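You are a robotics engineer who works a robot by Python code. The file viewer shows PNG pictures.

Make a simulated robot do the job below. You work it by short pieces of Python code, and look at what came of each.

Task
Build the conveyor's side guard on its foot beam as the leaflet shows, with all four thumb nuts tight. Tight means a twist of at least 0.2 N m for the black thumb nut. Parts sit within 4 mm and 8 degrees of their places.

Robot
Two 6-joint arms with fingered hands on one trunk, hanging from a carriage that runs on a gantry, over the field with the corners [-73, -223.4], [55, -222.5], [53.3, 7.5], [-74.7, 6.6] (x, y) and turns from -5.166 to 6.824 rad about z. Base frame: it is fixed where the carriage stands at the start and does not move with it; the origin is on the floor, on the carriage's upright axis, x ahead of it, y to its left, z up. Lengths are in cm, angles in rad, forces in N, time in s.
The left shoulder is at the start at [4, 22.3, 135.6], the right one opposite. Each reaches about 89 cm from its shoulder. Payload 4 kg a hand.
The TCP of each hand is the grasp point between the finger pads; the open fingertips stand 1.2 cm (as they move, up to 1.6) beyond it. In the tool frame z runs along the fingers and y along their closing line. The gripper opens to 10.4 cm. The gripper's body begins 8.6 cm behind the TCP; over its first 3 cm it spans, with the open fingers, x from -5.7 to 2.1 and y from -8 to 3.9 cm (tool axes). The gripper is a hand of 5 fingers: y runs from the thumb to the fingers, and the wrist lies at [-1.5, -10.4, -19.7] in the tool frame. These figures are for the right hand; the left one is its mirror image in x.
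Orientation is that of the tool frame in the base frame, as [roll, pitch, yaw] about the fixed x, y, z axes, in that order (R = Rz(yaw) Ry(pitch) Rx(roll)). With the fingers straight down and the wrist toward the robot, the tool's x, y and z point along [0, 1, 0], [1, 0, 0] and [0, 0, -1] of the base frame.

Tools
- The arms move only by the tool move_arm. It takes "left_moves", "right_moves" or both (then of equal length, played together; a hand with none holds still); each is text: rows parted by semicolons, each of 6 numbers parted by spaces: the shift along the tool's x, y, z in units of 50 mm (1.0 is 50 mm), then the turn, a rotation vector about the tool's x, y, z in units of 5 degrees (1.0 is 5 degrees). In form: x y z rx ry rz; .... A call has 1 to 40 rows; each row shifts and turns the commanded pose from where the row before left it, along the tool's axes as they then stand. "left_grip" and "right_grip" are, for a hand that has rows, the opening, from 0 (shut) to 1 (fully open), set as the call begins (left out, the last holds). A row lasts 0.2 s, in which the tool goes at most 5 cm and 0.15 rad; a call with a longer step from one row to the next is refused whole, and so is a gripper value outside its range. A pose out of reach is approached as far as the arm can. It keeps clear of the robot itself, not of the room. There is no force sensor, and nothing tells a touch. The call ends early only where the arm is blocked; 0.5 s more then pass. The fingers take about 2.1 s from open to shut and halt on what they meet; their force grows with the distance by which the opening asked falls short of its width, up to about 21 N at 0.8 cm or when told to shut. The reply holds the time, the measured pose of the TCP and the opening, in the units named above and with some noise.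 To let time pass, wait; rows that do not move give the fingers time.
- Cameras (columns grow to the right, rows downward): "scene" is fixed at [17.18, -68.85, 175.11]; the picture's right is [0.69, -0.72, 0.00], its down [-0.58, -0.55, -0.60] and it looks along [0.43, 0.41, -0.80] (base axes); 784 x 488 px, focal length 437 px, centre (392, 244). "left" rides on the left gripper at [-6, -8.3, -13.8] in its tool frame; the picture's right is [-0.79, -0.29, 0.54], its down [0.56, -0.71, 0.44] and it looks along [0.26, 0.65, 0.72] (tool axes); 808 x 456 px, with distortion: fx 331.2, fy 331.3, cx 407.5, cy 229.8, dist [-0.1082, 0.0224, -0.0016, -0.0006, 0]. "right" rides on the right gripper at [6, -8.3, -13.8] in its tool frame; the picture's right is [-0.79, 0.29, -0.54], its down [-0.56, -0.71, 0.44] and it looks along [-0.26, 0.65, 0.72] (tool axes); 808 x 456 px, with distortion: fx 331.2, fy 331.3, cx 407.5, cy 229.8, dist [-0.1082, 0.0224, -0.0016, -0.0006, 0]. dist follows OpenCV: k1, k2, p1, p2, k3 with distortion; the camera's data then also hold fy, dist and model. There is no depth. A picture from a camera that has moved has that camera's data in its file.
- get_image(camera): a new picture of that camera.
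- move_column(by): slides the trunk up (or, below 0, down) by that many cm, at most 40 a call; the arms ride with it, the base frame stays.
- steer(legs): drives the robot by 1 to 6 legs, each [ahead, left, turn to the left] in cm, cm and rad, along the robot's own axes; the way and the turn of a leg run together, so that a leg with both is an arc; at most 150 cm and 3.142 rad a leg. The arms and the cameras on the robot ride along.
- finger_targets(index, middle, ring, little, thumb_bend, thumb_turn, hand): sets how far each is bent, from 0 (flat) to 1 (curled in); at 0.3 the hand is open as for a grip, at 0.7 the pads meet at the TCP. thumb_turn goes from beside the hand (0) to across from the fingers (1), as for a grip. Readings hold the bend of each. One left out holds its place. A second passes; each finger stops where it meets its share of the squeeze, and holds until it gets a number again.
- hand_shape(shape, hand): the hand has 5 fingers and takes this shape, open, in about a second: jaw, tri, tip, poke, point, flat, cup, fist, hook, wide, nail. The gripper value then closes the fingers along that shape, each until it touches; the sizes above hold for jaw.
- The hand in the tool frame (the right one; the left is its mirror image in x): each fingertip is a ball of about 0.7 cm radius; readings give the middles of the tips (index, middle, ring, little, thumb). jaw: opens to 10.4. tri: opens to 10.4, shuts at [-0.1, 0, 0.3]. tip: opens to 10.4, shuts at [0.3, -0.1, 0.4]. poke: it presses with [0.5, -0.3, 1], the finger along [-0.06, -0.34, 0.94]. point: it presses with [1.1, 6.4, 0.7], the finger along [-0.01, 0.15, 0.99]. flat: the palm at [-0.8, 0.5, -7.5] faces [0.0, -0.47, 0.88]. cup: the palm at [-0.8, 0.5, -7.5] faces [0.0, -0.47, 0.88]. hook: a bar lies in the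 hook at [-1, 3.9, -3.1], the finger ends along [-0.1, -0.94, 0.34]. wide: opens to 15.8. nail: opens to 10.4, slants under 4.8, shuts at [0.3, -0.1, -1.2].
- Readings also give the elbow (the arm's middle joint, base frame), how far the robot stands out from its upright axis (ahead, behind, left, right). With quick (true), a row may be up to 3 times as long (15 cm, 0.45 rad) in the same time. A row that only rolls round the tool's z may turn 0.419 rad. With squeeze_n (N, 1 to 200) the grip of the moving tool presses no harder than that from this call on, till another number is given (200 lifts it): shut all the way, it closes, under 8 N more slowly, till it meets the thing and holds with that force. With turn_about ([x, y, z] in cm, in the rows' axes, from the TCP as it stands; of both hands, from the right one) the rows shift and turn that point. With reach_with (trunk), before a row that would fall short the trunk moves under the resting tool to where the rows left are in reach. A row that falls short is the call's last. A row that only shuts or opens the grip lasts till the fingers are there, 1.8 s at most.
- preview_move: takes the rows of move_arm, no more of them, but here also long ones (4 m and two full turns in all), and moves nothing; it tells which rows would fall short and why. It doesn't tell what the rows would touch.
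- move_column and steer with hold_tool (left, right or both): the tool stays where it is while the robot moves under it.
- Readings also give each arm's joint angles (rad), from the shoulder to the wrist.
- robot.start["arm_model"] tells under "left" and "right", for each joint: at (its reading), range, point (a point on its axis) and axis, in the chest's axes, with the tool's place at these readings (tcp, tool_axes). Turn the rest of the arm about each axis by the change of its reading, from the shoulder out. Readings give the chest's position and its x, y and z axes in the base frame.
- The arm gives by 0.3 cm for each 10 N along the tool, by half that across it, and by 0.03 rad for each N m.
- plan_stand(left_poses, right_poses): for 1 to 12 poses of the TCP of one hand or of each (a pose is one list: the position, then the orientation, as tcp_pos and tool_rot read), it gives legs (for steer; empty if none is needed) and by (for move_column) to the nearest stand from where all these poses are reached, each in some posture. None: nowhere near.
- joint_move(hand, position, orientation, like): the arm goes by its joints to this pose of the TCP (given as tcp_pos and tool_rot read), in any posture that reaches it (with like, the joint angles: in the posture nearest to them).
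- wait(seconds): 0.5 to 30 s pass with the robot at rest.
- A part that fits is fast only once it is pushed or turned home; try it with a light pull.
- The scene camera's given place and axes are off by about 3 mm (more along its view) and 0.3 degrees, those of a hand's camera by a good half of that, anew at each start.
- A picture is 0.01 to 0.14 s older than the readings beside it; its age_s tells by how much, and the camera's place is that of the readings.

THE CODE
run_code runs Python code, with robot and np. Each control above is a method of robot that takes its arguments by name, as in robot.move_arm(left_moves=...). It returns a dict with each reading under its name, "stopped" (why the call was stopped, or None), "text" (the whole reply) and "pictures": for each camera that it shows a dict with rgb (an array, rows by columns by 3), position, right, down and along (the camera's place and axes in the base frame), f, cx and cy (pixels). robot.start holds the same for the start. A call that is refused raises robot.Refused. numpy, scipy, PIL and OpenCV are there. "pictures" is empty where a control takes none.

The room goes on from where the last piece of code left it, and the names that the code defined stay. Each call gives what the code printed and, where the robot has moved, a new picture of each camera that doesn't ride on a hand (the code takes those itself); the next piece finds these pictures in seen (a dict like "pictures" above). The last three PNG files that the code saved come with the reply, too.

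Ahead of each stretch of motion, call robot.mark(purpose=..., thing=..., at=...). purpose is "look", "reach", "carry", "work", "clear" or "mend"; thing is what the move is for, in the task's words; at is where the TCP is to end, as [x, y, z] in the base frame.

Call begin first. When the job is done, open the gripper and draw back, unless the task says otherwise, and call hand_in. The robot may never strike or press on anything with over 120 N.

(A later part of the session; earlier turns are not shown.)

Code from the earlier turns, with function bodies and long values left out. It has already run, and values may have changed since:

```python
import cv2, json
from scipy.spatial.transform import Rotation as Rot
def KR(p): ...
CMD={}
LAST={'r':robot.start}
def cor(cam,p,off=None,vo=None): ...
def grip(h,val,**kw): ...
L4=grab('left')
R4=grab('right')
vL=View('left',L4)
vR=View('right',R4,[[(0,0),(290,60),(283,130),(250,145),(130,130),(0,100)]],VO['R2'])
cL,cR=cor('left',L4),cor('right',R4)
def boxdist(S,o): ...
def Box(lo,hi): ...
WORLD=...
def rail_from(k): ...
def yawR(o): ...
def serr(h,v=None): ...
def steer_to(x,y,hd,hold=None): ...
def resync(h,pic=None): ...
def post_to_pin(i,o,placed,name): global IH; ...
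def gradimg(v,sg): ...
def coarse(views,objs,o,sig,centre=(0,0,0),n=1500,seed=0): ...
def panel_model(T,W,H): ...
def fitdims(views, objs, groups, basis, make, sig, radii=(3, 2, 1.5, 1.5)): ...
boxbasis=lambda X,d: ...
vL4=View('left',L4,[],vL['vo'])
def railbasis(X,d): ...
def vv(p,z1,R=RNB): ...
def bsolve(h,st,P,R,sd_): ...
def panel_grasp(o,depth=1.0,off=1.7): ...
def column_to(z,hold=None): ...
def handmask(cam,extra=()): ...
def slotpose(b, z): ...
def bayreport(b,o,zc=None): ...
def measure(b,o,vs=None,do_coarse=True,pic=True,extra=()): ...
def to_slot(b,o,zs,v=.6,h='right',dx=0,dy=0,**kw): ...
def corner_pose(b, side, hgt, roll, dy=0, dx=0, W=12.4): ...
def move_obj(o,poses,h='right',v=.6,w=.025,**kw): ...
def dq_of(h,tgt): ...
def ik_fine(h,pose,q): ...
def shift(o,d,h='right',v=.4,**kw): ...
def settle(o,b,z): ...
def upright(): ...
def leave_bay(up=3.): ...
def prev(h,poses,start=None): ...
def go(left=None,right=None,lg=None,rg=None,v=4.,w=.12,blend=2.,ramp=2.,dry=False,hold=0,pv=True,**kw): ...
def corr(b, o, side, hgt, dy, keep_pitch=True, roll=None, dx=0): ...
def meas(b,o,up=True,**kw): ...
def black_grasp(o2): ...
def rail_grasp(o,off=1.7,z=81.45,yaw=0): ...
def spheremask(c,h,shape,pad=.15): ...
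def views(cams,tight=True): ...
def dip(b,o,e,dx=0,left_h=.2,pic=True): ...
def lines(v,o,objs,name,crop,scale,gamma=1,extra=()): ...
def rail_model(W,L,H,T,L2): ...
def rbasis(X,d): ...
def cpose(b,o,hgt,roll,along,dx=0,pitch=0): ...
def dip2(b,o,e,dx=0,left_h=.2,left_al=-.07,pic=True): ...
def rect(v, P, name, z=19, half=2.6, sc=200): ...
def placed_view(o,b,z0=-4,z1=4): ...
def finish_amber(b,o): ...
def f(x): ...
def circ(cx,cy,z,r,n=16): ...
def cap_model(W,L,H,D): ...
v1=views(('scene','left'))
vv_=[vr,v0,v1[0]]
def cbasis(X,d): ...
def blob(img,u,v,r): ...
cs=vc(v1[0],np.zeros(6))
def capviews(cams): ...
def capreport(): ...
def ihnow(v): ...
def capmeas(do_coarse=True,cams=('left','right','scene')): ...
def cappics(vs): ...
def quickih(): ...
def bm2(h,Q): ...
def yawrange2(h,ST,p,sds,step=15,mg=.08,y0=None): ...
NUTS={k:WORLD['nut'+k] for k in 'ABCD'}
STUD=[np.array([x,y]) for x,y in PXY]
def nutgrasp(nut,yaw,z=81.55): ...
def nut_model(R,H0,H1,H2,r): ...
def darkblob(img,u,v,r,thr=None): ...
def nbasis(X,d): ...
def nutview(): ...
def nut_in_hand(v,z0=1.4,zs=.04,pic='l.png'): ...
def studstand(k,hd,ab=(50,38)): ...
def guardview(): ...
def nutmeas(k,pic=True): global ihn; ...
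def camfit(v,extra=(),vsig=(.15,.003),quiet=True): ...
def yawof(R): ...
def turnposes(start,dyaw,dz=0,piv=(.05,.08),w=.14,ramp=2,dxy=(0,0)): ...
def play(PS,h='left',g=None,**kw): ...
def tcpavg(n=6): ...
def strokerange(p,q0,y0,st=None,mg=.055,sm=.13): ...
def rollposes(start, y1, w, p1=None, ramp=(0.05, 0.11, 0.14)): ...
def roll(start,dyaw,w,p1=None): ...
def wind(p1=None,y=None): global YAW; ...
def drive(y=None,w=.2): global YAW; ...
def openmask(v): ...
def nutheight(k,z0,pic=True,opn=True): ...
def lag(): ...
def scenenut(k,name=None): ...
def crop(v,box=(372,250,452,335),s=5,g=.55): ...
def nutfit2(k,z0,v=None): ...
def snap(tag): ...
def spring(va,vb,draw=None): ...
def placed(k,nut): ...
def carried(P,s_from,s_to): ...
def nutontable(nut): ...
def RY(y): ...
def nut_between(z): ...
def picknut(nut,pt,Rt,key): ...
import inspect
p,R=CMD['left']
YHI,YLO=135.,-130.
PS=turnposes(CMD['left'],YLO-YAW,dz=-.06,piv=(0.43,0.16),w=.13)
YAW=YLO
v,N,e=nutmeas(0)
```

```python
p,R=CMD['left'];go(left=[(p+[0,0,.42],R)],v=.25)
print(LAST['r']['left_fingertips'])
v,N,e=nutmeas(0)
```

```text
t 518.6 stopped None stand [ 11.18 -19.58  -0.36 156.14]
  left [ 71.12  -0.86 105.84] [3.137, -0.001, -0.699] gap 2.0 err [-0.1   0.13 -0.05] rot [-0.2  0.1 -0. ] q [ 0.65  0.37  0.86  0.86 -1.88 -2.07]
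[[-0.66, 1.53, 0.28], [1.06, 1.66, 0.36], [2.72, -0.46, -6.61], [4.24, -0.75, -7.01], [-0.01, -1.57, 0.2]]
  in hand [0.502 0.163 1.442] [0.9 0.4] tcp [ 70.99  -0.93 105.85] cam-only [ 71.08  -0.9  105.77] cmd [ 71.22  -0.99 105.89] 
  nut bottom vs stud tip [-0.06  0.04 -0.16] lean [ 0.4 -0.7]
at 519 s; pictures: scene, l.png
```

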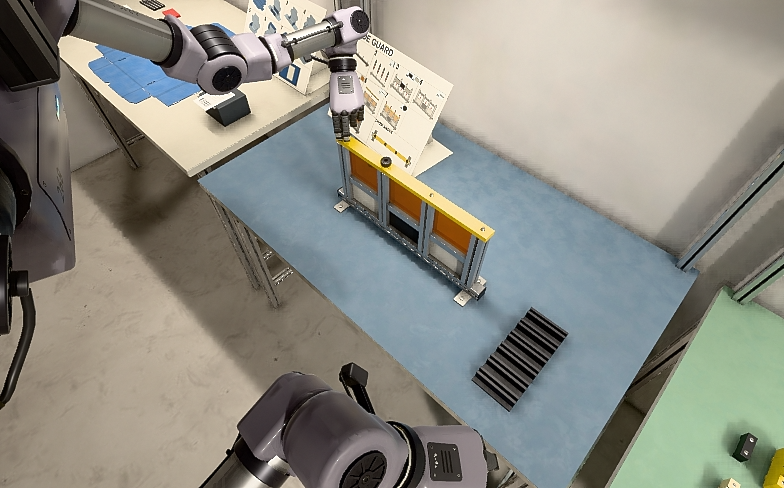

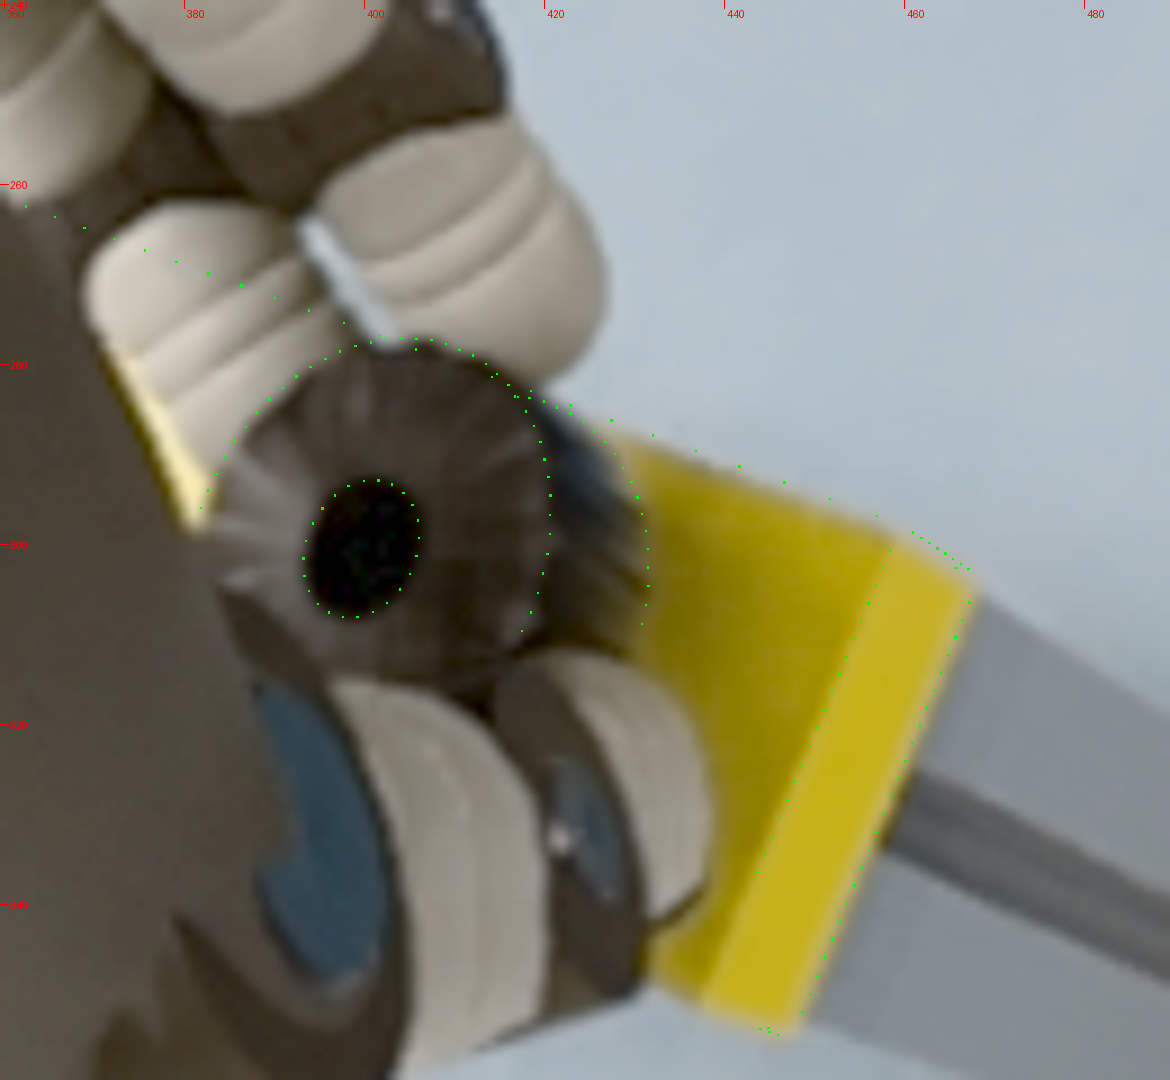

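```python
def wind(p1=None,y=None,**kw):
    global YAW
    y=YHI if y is None else y
    play(roll(CMD['left'],y-YAW,.3,p1),g=.34,**kw);YAW=y
OFF=np.array([-.19,.04,.15])
robot.mark(purpose='work',thing='black thumb nut',at=[71.33,-1.42,105.45])
wind(np.r_[STUD[0],105.5]-OFF,squeeze_n=200)
v,N=nutheight(0,104.3)
```

```text
t 524.0 stopped None stand [ 11.2  -19.57  -0.36 156.15]
  left [ 71.3   -1.33 105.43] [-3.138, 0.0, -2.357] gap 3.64 err [-0.22  0.13  0.08] rot [-0.1 -0.1 -0. ] q [ 0.72  0.07  0.65 -0.25 -1.94  2.63]
Traceback (most recent call last):
  File "code225", line 4, in guardview
    v=views(('left',),tight=False)[0];v['mask']=np.maximum(handmask('left',()),cv2.fillPoly(np.zeros_like(v['mask']),[LMASK],1));return v
      ~~~~~^^^^^^^^^^^^^^^^^^^^^^^
  File "code116", line 11, in views
    vs=_views(cams)
  File "code56", line 11, in views
    if h!=cam: ex+=handpoly(cor(cam,p),h)
                            ~~~^^^^^^^
  File "code14", line 22, in cor
    off=OFF[cam] if off is None else off
        ~~~^^^^^
IndexError: only integers, slices (`:`), ellipsis (`...`), numpy.newaxis (`None`) and integer or boolean arrays are valid indices
at 524 s; pictures: scene
```

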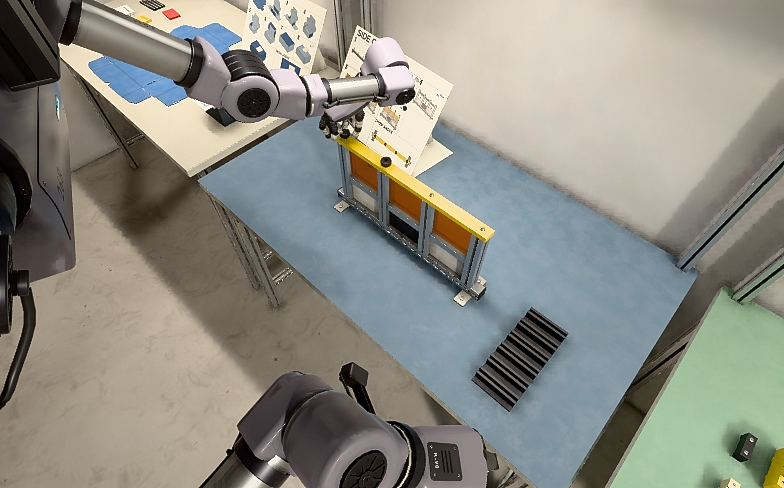

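```python
AOFF=OFF.copy()
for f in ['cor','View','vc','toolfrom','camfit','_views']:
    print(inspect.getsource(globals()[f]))
print(v.keys())
import gc
c=[o for o in gc.get_objects() if isinstance(o,dict) and set(o.keys())>={'left','right','scene'} and all(isinstance(o[k],np.ndarray) and o[k].shape==(6,) for k in('left','right','scene'))]
print(c)
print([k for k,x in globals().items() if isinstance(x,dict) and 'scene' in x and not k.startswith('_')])
```

```text
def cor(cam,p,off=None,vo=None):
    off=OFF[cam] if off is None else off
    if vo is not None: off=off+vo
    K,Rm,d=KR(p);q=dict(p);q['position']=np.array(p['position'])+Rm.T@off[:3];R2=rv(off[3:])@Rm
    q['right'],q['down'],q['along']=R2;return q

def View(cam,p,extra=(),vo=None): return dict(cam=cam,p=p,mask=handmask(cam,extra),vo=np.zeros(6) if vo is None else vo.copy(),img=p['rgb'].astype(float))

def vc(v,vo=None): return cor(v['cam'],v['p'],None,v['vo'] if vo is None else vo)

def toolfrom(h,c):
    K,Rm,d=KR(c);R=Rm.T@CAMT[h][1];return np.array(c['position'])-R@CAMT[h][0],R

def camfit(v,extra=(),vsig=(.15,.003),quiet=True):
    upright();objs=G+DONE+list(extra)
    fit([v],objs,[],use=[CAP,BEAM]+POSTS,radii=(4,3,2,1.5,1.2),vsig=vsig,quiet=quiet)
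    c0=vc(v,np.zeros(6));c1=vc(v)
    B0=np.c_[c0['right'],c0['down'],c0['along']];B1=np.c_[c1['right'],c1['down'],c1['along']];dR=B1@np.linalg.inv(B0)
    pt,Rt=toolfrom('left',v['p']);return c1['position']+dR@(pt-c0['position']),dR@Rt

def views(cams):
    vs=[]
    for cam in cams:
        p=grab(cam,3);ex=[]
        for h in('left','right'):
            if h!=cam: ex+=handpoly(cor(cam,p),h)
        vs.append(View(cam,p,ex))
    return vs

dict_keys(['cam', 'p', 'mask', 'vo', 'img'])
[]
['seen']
at 524 s; pictures: none, as the robot has not moved
```

```python
import linecache,re
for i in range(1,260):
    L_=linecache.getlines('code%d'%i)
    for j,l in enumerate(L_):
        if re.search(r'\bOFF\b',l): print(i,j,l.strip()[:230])
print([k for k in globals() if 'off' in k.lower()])
cams={}
def scan(name,x,d=0):
    if isinstance(x,dict):
        if 'rgb' in x and 'position' in x: cams.setdefault(id(x['rgb']),[]).append((name,x));return
        if d<3:
            for k,y in x.items(): scan(name+'[%r]'%(k,),y,d+1)
    elif isinstance(x,(list,tuple)) and d<3 and len(x)<60:
        for k,y in enumerate(x): scan(name+'[%d]'%k,y,d+1)
for k,x in list(globals().items()):
    if not k.startswith('__') and k not in('cams',): scan(k,x)
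for k,l in cams.items():
    ps={tuple(np.round(x['position'],4)) for n,x in l}
    if len(ps)>1: print([(n,np.round(x['position'],3)) for n,x in l])
print(len(cams))
```

```text
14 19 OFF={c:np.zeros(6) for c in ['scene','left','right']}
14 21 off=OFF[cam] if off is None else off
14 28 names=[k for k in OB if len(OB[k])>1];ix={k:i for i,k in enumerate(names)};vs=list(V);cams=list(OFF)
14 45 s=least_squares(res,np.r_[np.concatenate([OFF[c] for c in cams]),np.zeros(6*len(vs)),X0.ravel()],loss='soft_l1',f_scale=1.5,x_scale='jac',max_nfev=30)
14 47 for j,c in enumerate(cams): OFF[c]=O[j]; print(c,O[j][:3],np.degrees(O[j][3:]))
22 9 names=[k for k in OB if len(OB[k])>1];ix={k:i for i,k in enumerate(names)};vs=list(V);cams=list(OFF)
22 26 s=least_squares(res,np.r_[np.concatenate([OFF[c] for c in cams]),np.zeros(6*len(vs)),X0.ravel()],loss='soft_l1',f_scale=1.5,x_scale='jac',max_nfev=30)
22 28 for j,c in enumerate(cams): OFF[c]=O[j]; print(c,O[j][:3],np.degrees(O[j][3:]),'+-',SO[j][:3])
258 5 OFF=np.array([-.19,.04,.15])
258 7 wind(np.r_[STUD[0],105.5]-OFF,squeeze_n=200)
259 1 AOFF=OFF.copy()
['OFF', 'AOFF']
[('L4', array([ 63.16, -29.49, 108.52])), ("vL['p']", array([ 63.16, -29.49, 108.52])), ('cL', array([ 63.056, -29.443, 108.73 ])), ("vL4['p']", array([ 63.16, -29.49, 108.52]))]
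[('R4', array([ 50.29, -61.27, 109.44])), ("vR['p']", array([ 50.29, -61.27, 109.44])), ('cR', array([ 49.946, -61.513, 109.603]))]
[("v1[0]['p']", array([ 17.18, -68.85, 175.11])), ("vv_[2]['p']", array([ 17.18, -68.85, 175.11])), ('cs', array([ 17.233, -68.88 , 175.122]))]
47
at 524 s; pictures: none, as the robot has not moved
```

```python
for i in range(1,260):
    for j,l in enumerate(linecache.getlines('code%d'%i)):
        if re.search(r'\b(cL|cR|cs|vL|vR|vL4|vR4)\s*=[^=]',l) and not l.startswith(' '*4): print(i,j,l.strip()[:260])
def offfrom(p,q):
    K,Rm,d=KR(p);R2=np.array([q['right'],q['down'],q['along']])
    return np.r_[np.linalg.solve(Rm.T,np.array(q['position'])-np.array(p['position'])),Rot.from_matrix(R2@np.linalg.inv(Rm)).as_rotvec()]
for nm,p_,q_,vos in(('left',L4,cL,[vL['vo'],vL4['vo']]),('right',R4,cR,[vR['vo'],vR4['vo']]),('scene',v1[0]['p'],cs,[v1[0]['vo'],vv_[2]['vo']])):
    o=offfrom(p_,q_);print(nm,o[:3].round(4),np.degrees(o[3:]).round(4))
    for vo in vos: print('    minus vo',(o-vo)[:3].round(4),np.degrees((o-vo)[3:]).round(4))
print(type(globals().get('V')),type(globals().get('OB')))
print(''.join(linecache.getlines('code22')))
```

```text
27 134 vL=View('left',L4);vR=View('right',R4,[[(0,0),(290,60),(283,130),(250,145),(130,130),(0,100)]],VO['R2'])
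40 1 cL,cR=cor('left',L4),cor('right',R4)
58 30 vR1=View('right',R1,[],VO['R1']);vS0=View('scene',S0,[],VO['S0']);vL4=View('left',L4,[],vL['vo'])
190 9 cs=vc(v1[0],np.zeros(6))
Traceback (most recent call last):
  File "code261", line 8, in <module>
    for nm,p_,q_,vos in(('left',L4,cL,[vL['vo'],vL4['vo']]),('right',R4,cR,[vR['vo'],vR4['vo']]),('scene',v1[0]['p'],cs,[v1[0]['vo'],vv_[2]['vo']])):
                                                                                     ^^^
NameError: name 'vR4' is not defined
at 524 s; pictures: none, as the robot has not moved
```

```python
OFF={'scene':offfrom(v1[0]['p'],cs),'left':offfrom(L4,cL),'right':offfrom(R4,cR)}
OFF_BACKUP={k:x.copy() for k,x in OFF.items()}
for k,o in OFF.items(): print(k,o[:3].round(4),np.degrees(o[3:]).round(4))
print(np.abs(cor('left',L4)['along']-cL['along']).max(),np.abs(cor('scene',v1[0]['p'])['position']-cs['position']).max())
v,N=nutheight(0,104.3)
```

```text
scene [ 0.058 -0.021  0.001] [ 0.128 -0.237  0.088]
left [ 0.158 -0.07  -0.165] [ 0.039 -0.248 -0.198]
right [ 0.131  0.087 -0.423] [ 0.041 -0.085 -0.075]
5.551115123125783e-17 0.0
  coarse [-0.01  0.06  0.15] [ 0. -0.  0.]
  tcp [ 71.34  -1.46 105.5 ] cmd [ 71.52  -1.46 105.35] nut [ 71.313  -1.385 104.452] over cap 0.582 in tool [-0.03  0.07  1.04]
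at 524 s; pictures: l.png
```

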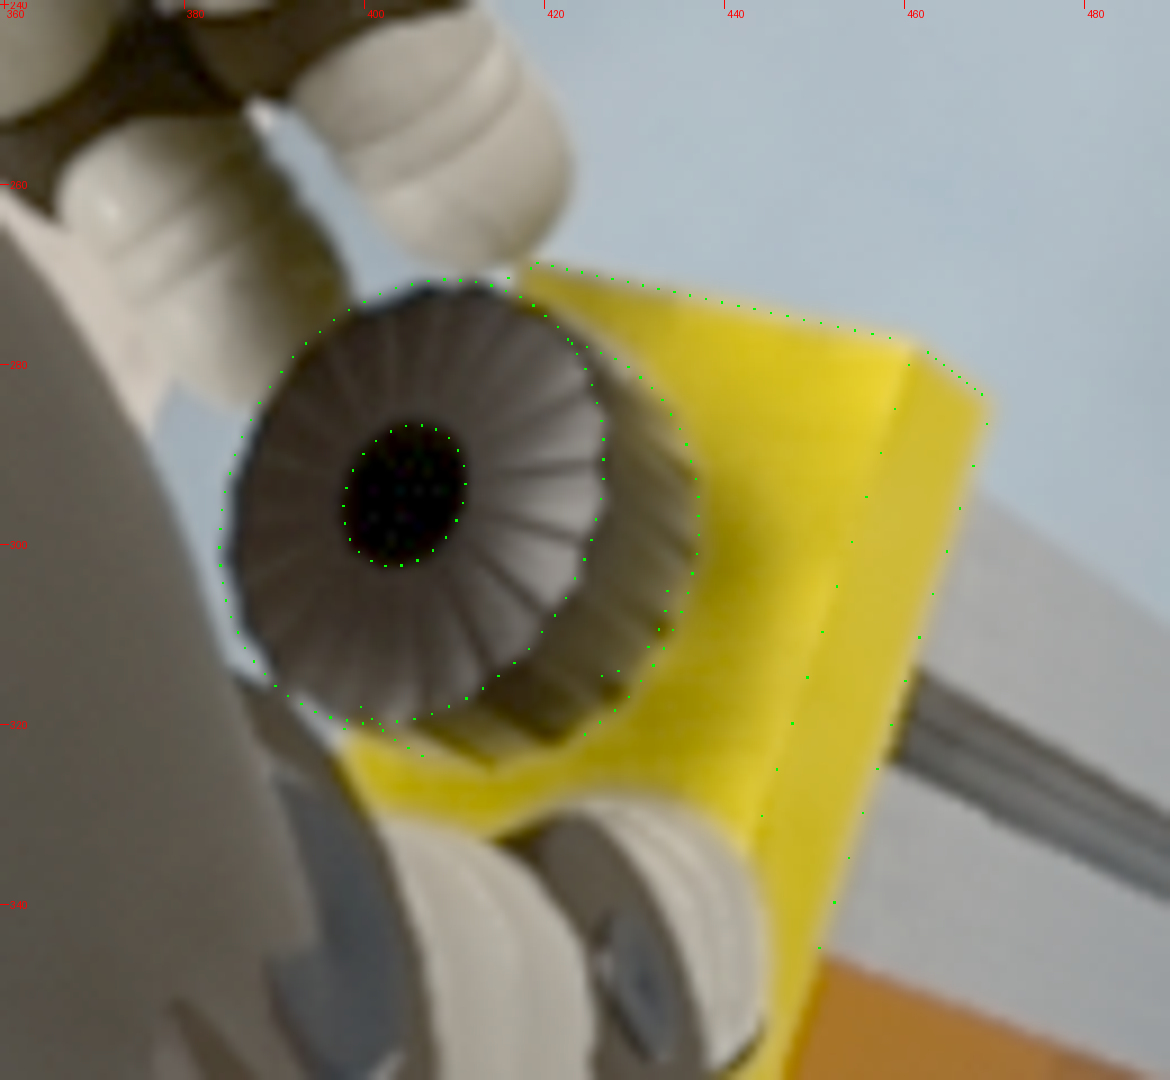

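```python
def tipinfo():
    t=LAST['r']['left_fingertips'];print('   tips',t[0],t[1],t[4],'gap',LAST['r'].get('left_opening',LAST['r'].get('left_gap')))
z0=104.35
for zt in(105.5,105.45,105.4):
    drive();tipinfo()
    wind(np.r_[STUD[0],zt]-AOFF);v,N=nutheight(0,z0);z0=N['p'][2]-.09
```

```text
t 530.5 stopped None stand [ 11.2  -19.56  -0.36 156.14]
  left [ 71.53  -1.33 105.55] [3.137, -0.007, -0.7] gap 1.44 err [0.01 0.13 0.2 ] rot [-0.5 -0.1 -0.1] q [ 0.68  0.36  0.81  0.84 -1.86 -2.09]
   tips [-0.71, 1.64, 0.35] [1.0, 1.36, 0.3] [0.02, -1.69, 0.32] gap None
t 535.9 stopped None stand [ 11.21 -19.56  -0.36 156.15]
  left [ 71.47  -1.34 105.52] [-3.137, -0.002, -2.356] gap 3.47 err [-0.05  0.12  0.17] rot [-0.3 -0.1  0. ] q [ 0.73  0.07  0.64 -0.25 -1.94  2.63]
  coarse [ 0.01 -0.02 -0.06] [-0. -0. -0.]
  tcp [ 71.4   -1.5  105.42] cmd [ 71.52  -1.46 105.35] nut [ 71.31   -1.43  104.271] over cap 0.401 in tool [0.02 0.12 1.15]
t 542.1 stopped None stand [ 11.19 -19.56  -0.36 156.14]
  left [ 71.45  -1.33 105.41] [3.141, -0.004, -0.699] gap 1.37 err [-0.07  0.13  0.06] rot [-0.2 -0.2 -0. ] q [ 0.67  0.36  0.82  0.83 -1.87 -2.08]
   tips [-0.64, 1.57, 0.4] [0.95, 1.43, 0.34] [0.01, -1.58, 0.35] gap None
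t 547.5 stopped None stand [ 11.21 -19.56  -0.36 156.15]
  left [ 71.43  -1.21 105.45] [-3.14, 0.006, -2.357] gap 3.61 err [-0.09  0.25  0.15] rot [ 0.2 -0.3 -0. ] q [ 0.73  0.07  0.64 -0.26 -1.93  2.64]
  coarse [-0.01 -0.    0.02] [-0. -0. -0.]
  tcp [ 71.4   -1.39 105.37] cmd [ 71.52  -1.46 105.3 ] nut [ 71.313  -1.418 104.195] over cap 0.325 in tool [0.09 0.04 1.17]
t 554.8 stopped None stand [ 11.18 -19.59  -0.36 156.14]
  left [ 71.42  -1.22 105.46] [3.141, -0.002, -0.7] gap 1.51 err [-0.1   0.24  0.16] rot [-0.1 -0.1 -0.1] q [ 0.68  0.36  0.8   0.83 -1.86 -2.09]
   tips [-0.62, 1.56, 0.38] [1.01, 1.18, 0.39] [-0.1, -1.83, 0.36] gap None
t 560.8 stopped None stand [ 11.2  -19.57  -0.36 156.15]
  left [ 71.39  -1.37 105.39] [-3.141, 0.003, -2.355] gap 3.78 err [-0.13  0.09  0.14] rot [ 0.1 -0.1  0.1] q [ 0.73  0.07  0.64 -0.25 -1.94  2.64]
  coarse [0.03 0.06 0.11] [ 0. -0.  0.]
  tcp [ 71.42  -1.53 105.48] cmd [ 71.52  -1.46 105.25] nut [ 71.321  -1.37  104.168] over cap 0.298 in tool [-0.04  0.18  1.31]
at 561 s; pictures: scene, l.png
```

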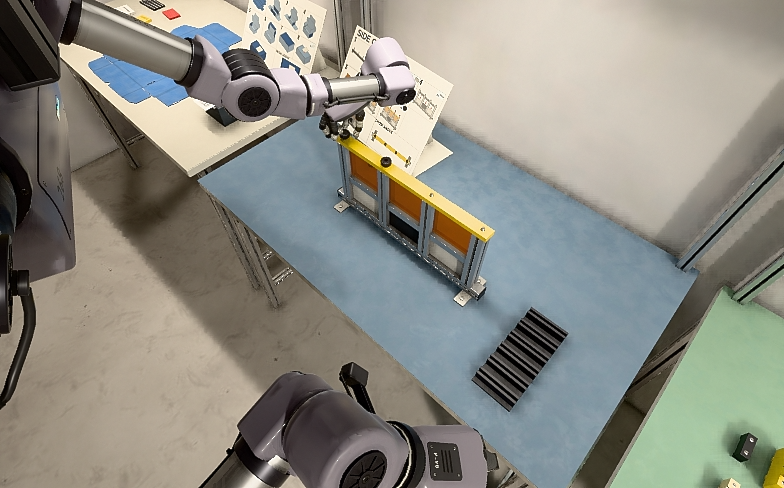

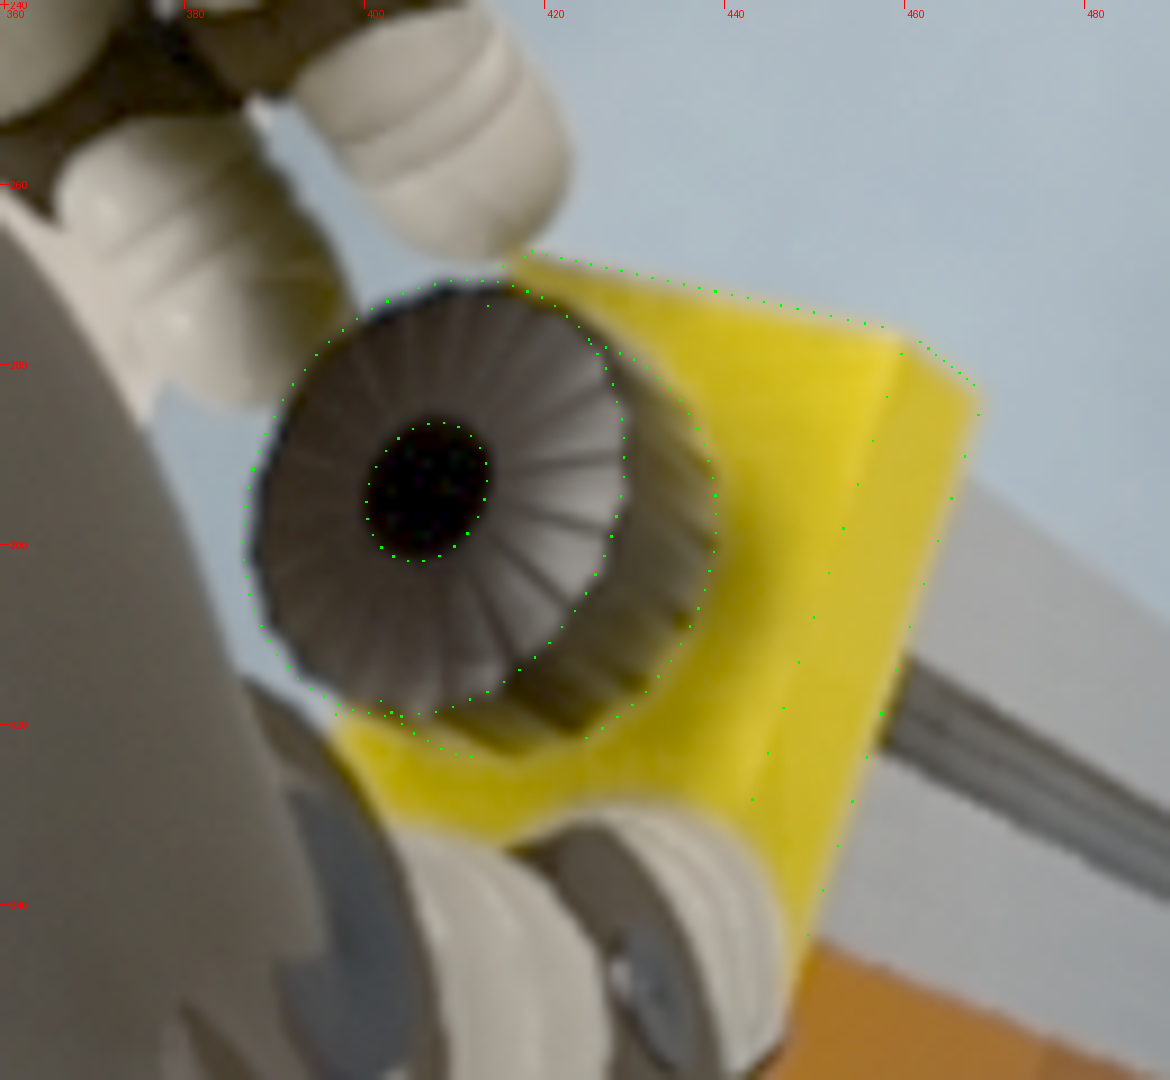

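```python
va=guardview()
drive();tipinfo()
va=guardview()
wind(np.r_[STUD[0],105.33]-AOFF);v,N=nutheight(0,104.08)
```

```text
t 567.7 stopped None stand [ 11.21 -19.57  -0.36 156.14]
  left [ 71.37  -1.42 105.38] [3.136, -0.004, -0.699] gap 1.82 err [-0.15  0.04  0.13] rot [-0.4  0.  -0.1] q [ 0.68  0.36  0.8   0.84 -1.86 -2.09]
   tips [-0.68, 1.62, 0.42] [1.04, 1.32, 0.32] [0.04, -1.69, 0.22] gap None
t 572.8 stopped None stand [ 11.2  -19.56  -0.36 156.15]
  left [ 71.36  -1.28 105.38] [-3.137, 0.005, -2.356] gap 3.45 err [-0.16  0.18  0.2 ] rot [ 0.  -0.4  0. ] q [ 0.72  0.07  0.65 -0.25 -1.94  2.63]
  coarse [0.01 0.02 0.  ] [ 0. -0.  0.]
  tcp [ 71.36  -1.42 105.48] cmd [ 71.52  -1.46 105.18] nut [ 71.316  -1.409 104.112] over cap 0.242 in tool [0.03 0.04 1.37]
at 573 s; pictures: scene, l.png
```

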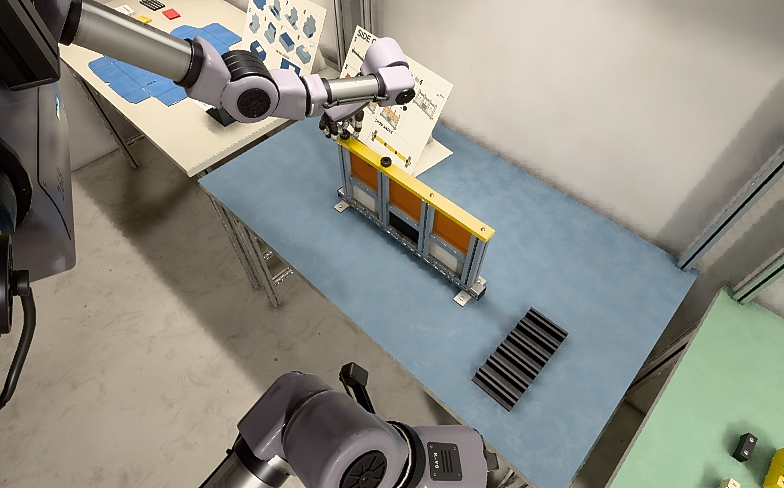

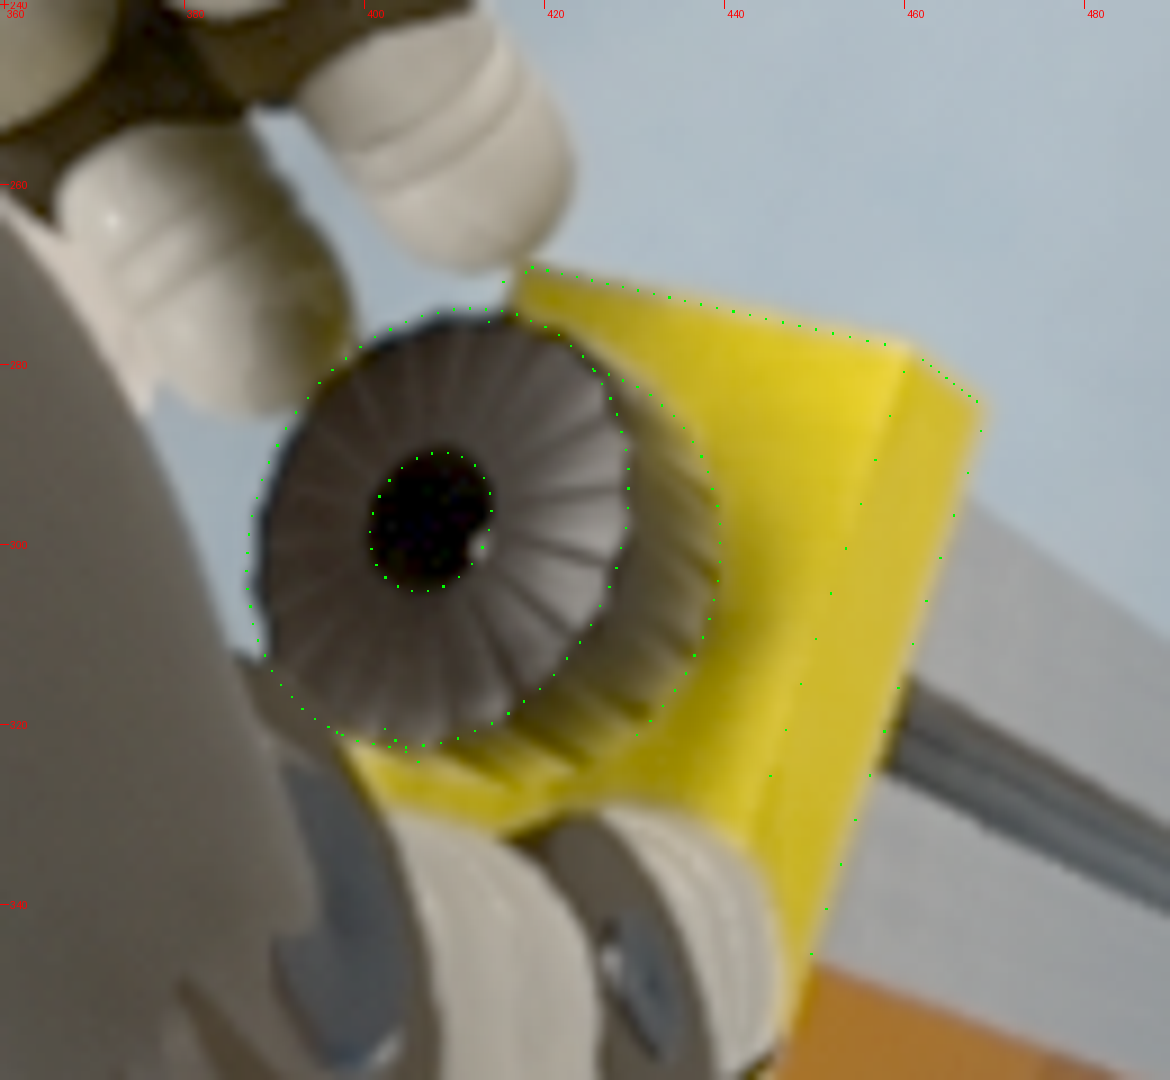

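```python
drive(y=-25,w=.15);tipinfo()
va=guardview();crop_=va['p']['rgb'][240:360,360:490];cv2.imwrite('l.png',cv2.cvtColor(cv2.resize((255*(crop_/255.)**.55).astype(np.uint8),None,fx=7,fy=7,interpolation=cv2.INTER_CUBIC),cv2.COLOR_RGB2BGR))
```

```text
t 578.3 stopped None stand [ 11.19 -19.55  -0.36 156.15]
  left [ 71.39  -1.3  105.34] [3.137, 0.0, 1.134] gap 1.56 err [-0.13  0.16  0.16] rot [-0.1 -0.2 -0. ] q [ 0.04  0.36  1.67  0.39 -1.05 -0.05]
   tips [-0.63, 1.62, 0.41] [1.04, 1.45, 0.4] [0.04, -1.71, 0.31] gap None
at 578 s; pictures: scene, l.png
```

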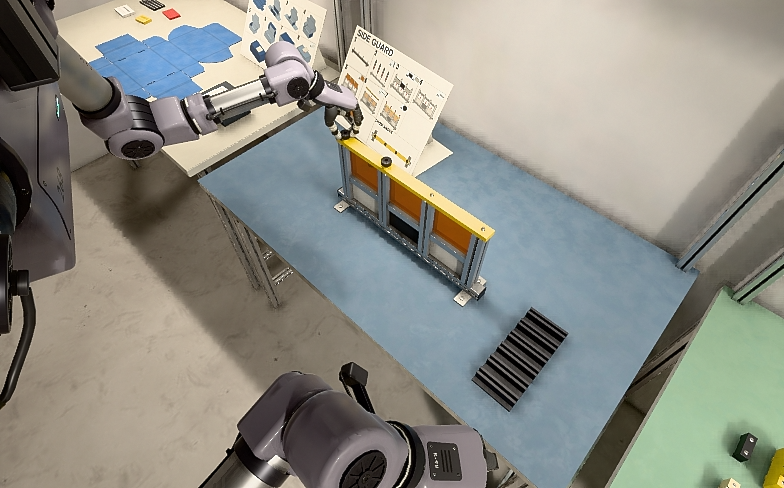

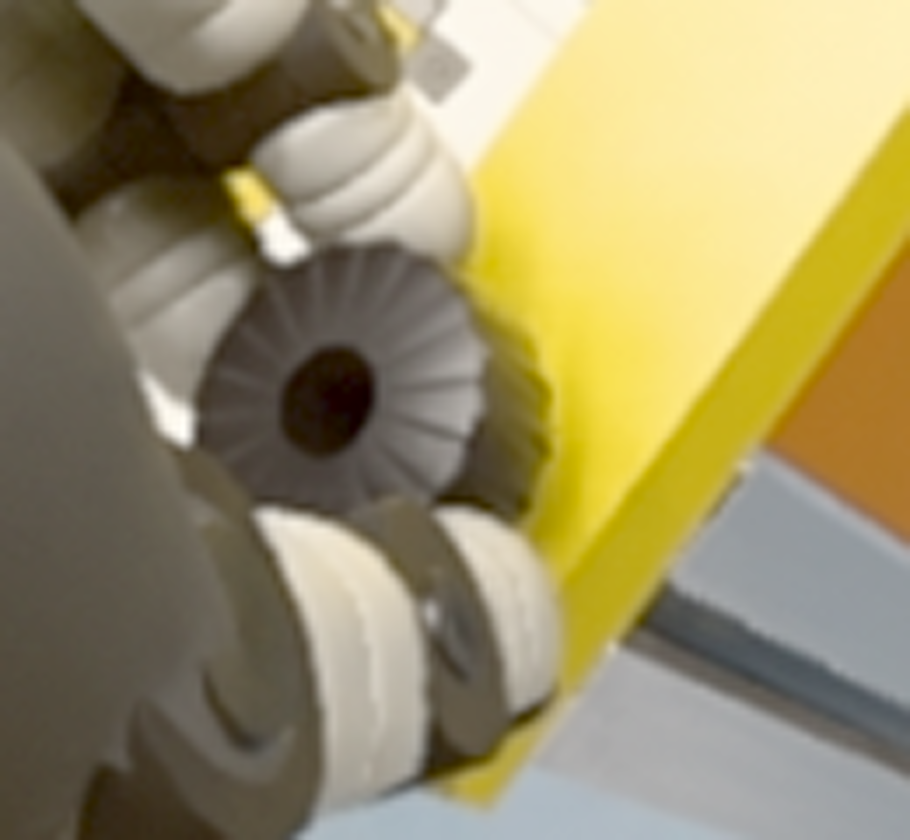

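```python
def turnon(dy,w=.1):
    global YAW
    play(roll(CMD['left'],dy,w)[1:]);YAW+=dy;tipinfo()
def nutpic(v=None,name='l.png'):
    v=v or guardview();c_=v['p']['rgb'][240:360,360:490];cv2.imwrite(name,cv2.cvtColor(cv2.resize((255*(c_/255.)**.55).astype(np.uint8),None,fx=6,fy=6,interpolation=cv2.INTER_CUBIC),cv2.COLOR_RGB2BGR));return v
turnon(YLO-YAW,.1);va=nutpic()
```

```text
t 582.7 stopped None stand [ 11.24 -19.58  -0.36 156.15]
  left [ 71.56  -1.46 105.41] [3.137, -0.003, -0.688] gap 1.57 err [0.04 0.   0.23] rot [-0.3  0.   0.6] q [ 0.68  0.36  0.81  0.84 -1.86 -2.08]
   tips [-0.75, 1.8, 0.41] [1.03, 1.28, 0.25] [0.02, -1.57, 0.31] gap None
at 583 s; pictures: scene, l.png
```

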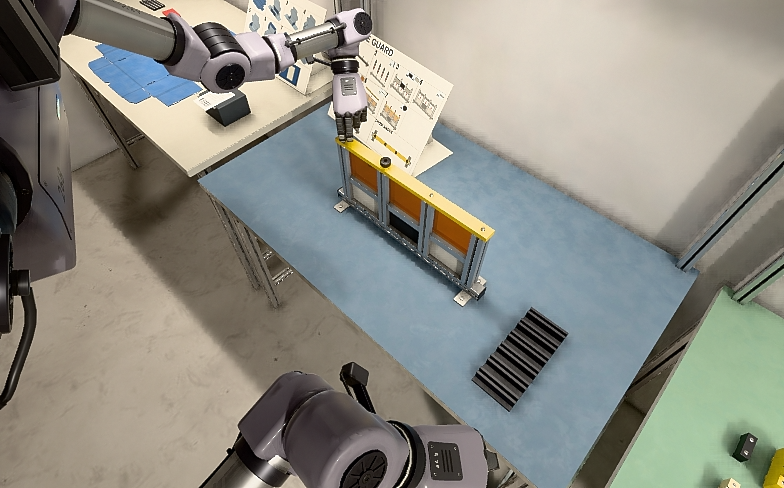

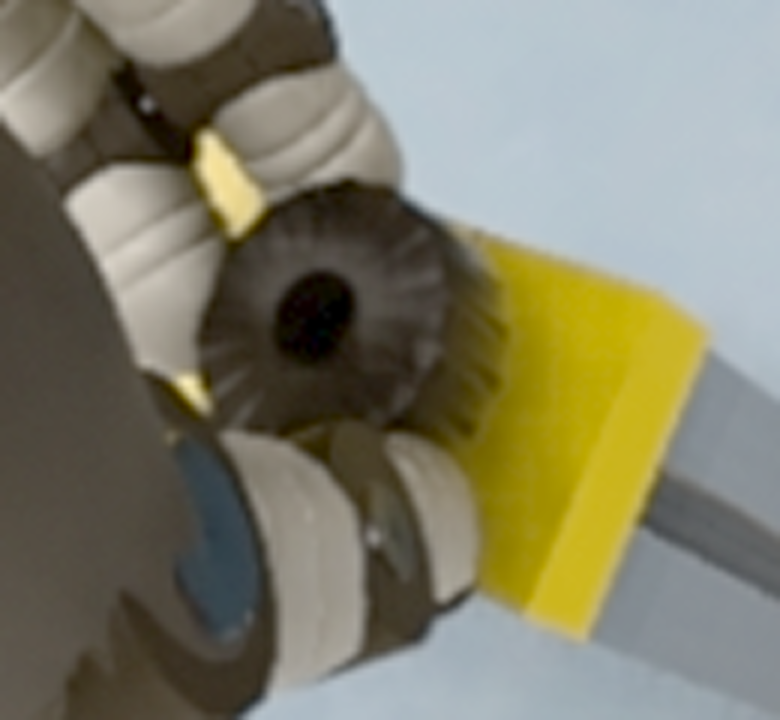

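```python
grip('left',.34);vb=nutpic();x=spring(va,vb)
```

```text
t 584.1 stopped None stand [ 11.2  -19.57  -0.36 156.15]
  left [ 71.27  -1.29 105.33] [3.138, 0.001, -0.696] gap 3.65 err [-0.25  0.17  0.15] rot [-0.1  0.2  0.1] q [ 0.68  0.36  0.81  0.83 -1.86 -2.08]
  tips [[-0.82, 2.51, 0.42], [1.14, 2.52, 0.4], [2.61, -0.68, -5.71], [4.2, -1.04, -6.23], [-0.03, -2.6, 0.26]] bend [0.56, 0.56, 0.96, 0.97, 0.55, 1.0]
  spring: n 196 shift [-0.157  0.055  0.077] turn deg [ 0.295  0.146 -0.451] +- 0.004 res 0.09 => twist 0.26 N m
at 584 s; pictures: scene, l.png
```

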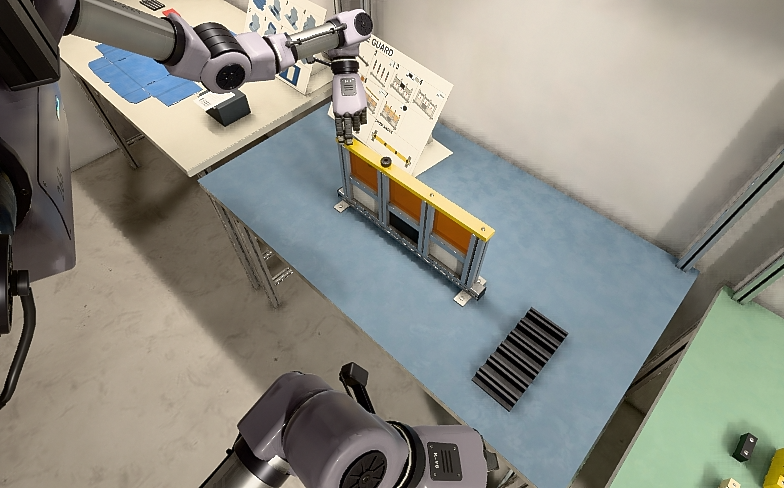

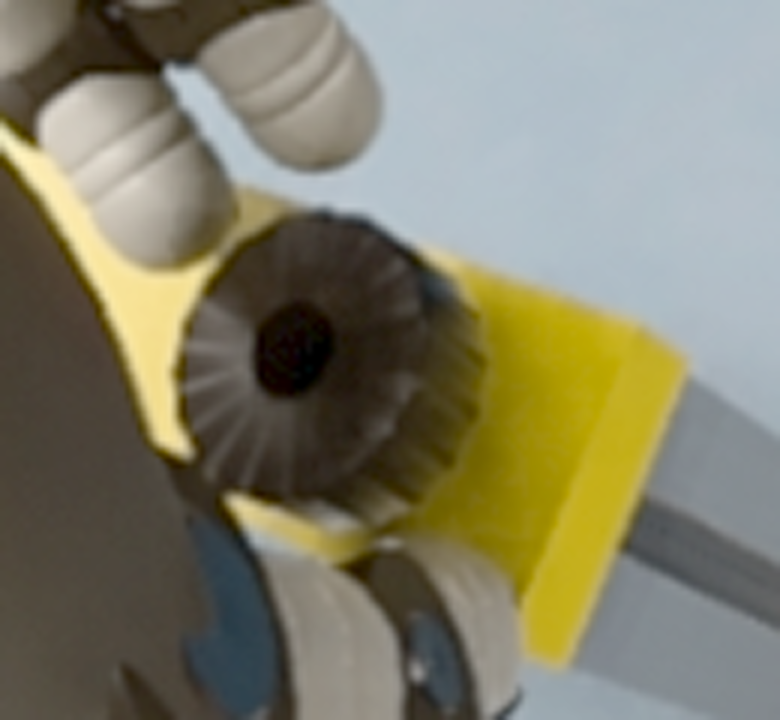

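```python
wind(np.r_[STUD[0],105.3]-AOFF,y=-68)
drive(y=-128,w=.07);tipinfo()
va=nutpic(name='a.png');grip('left',.34);vb=nutpic();x=spring(va,vb)
```

```text
t 586.2 stopped None stand [ 11.2  -19.57  -0.36 156.15]
  left [ 71.39  -1.36 105.32] [3.139, 0.0, 0.383] gap 3.61 err [-0.13  0.1   0.17] rot [-0.1 -0.1 -0.1] q [ 0.2   0.5   1.48  1.   -1.27 -0.92]
t 590.5 stopped None stand [ 11.26 -19.61  -0.36 156.15]
  left [ 71.84  -1.73 105.3 ] [3.138, -0.007, -0.663] gap 1.09 err [ 0.32 -0.27  0.15] rot [-0.4 -0.2  0. ] q [ 0.67  0.36  0.82  0.85 -1.84 -2.05]
   tips [-0.67, 1.58, 0.41] [1.0, 0.53, 0.12] [0.57, -1.22, 0.21] gap None
t 592.1 stopped None stand [ 11.2  -19.57  -0.36 156.15]
  left [ 71.43  -1.36 105.31] [3.14, 0.0, -0.664] gap 3.55 err [-0.09  0.1   0.16] rot [-0.1  0.1 -0. ] q [ 0.66  0.36  0.82  0.85 -1.85 -2.05]
  tips [[-0.84, 2.51, 0.38], [1.02, 2.57, 0.4], [2.65, -0.73, -5.59], [4.27, -1.08, -6.22], [-0.01, -2.58, 0.34]] bend [0.56, 0.56, 0.95, 0.96, 0.57, 1.0]
  spring: n 184 shift [-0.289  0.358  0.003] turn deg [0.461 0.294 0.085] +- 0.004 res 0.10 => twist -0.05 N m
at 592 s; pictures: scene, a.png, l.png
```

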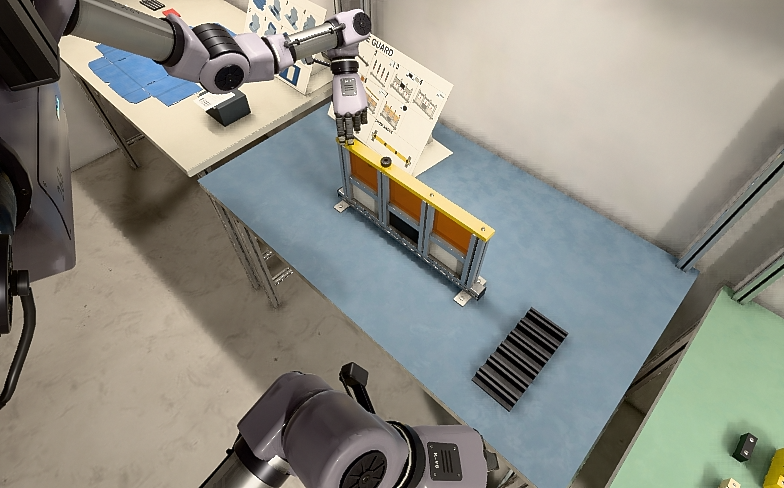

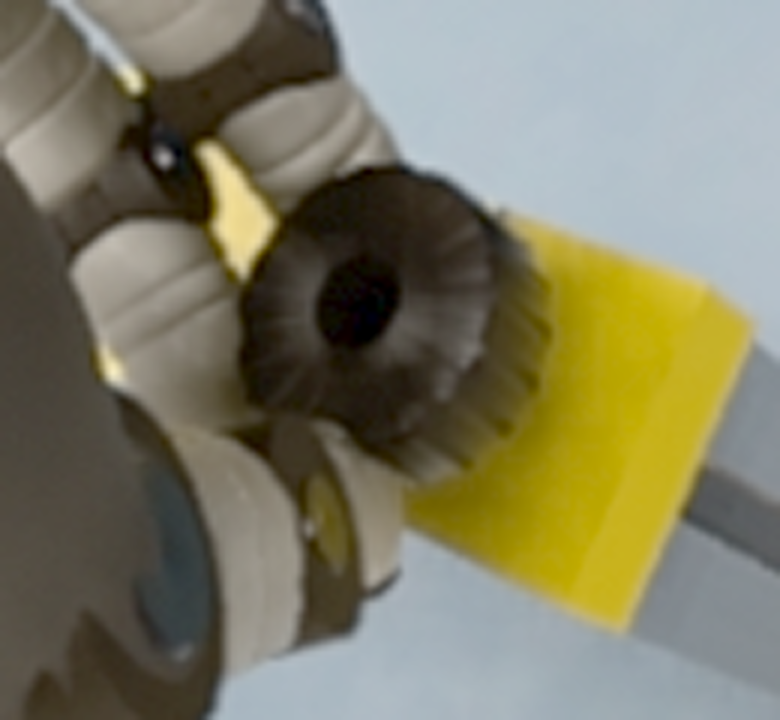

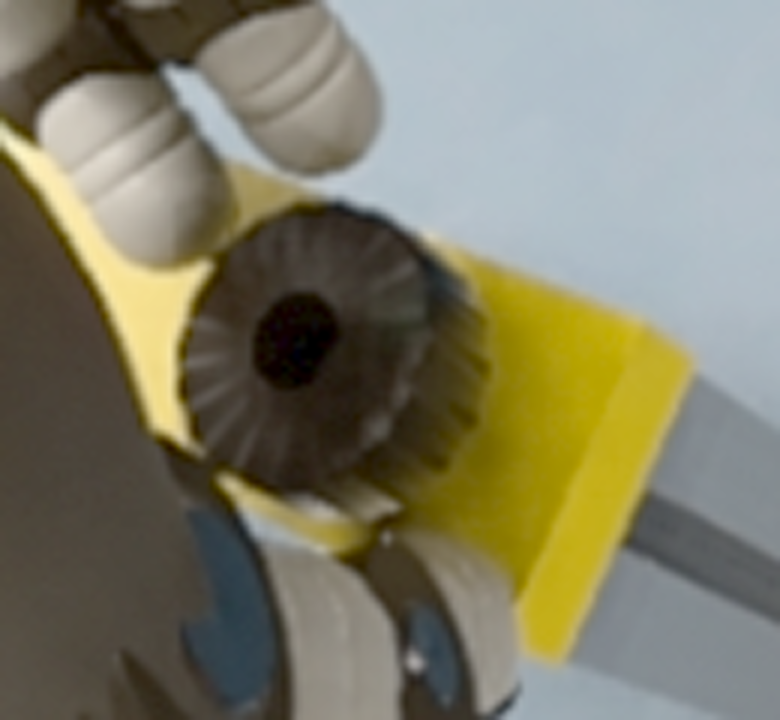

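```python
N=nutfit2(0,103.95,v=None)
print({k:n['p'].round(2) for k,n in NUTS.items()},list(WORLD))
```

```text
nut [ 71.288  -1.447 103.977] +- [0.009 0.077 0.104] over cap 0.107 edge bias [-0.09  0.22] vo [-0.1  -0.22  0.  ] [ 0.05 -0.06 -0.04]
{'A': array([82.  , 12.74, 80.  ]), 'B': array([85.13, -1.51, 80.  ]), 'C': array([86.82,  5.75, 81.6 ]), 'D': array([ 71.42, -15.43, 103.87])} ['beam', 'post4', 'post3', 'leaflet', 'table', 'nutB', 'post2', 'post1', 'rackbase', 'low1', 'low3', 'low2', 'mid2', 'mid3', 'mid1', 'up1', 'up2', 'up3', 'cap', 'nut2', 'nutC']
at 592 s; pictures: s.png, l.png
```

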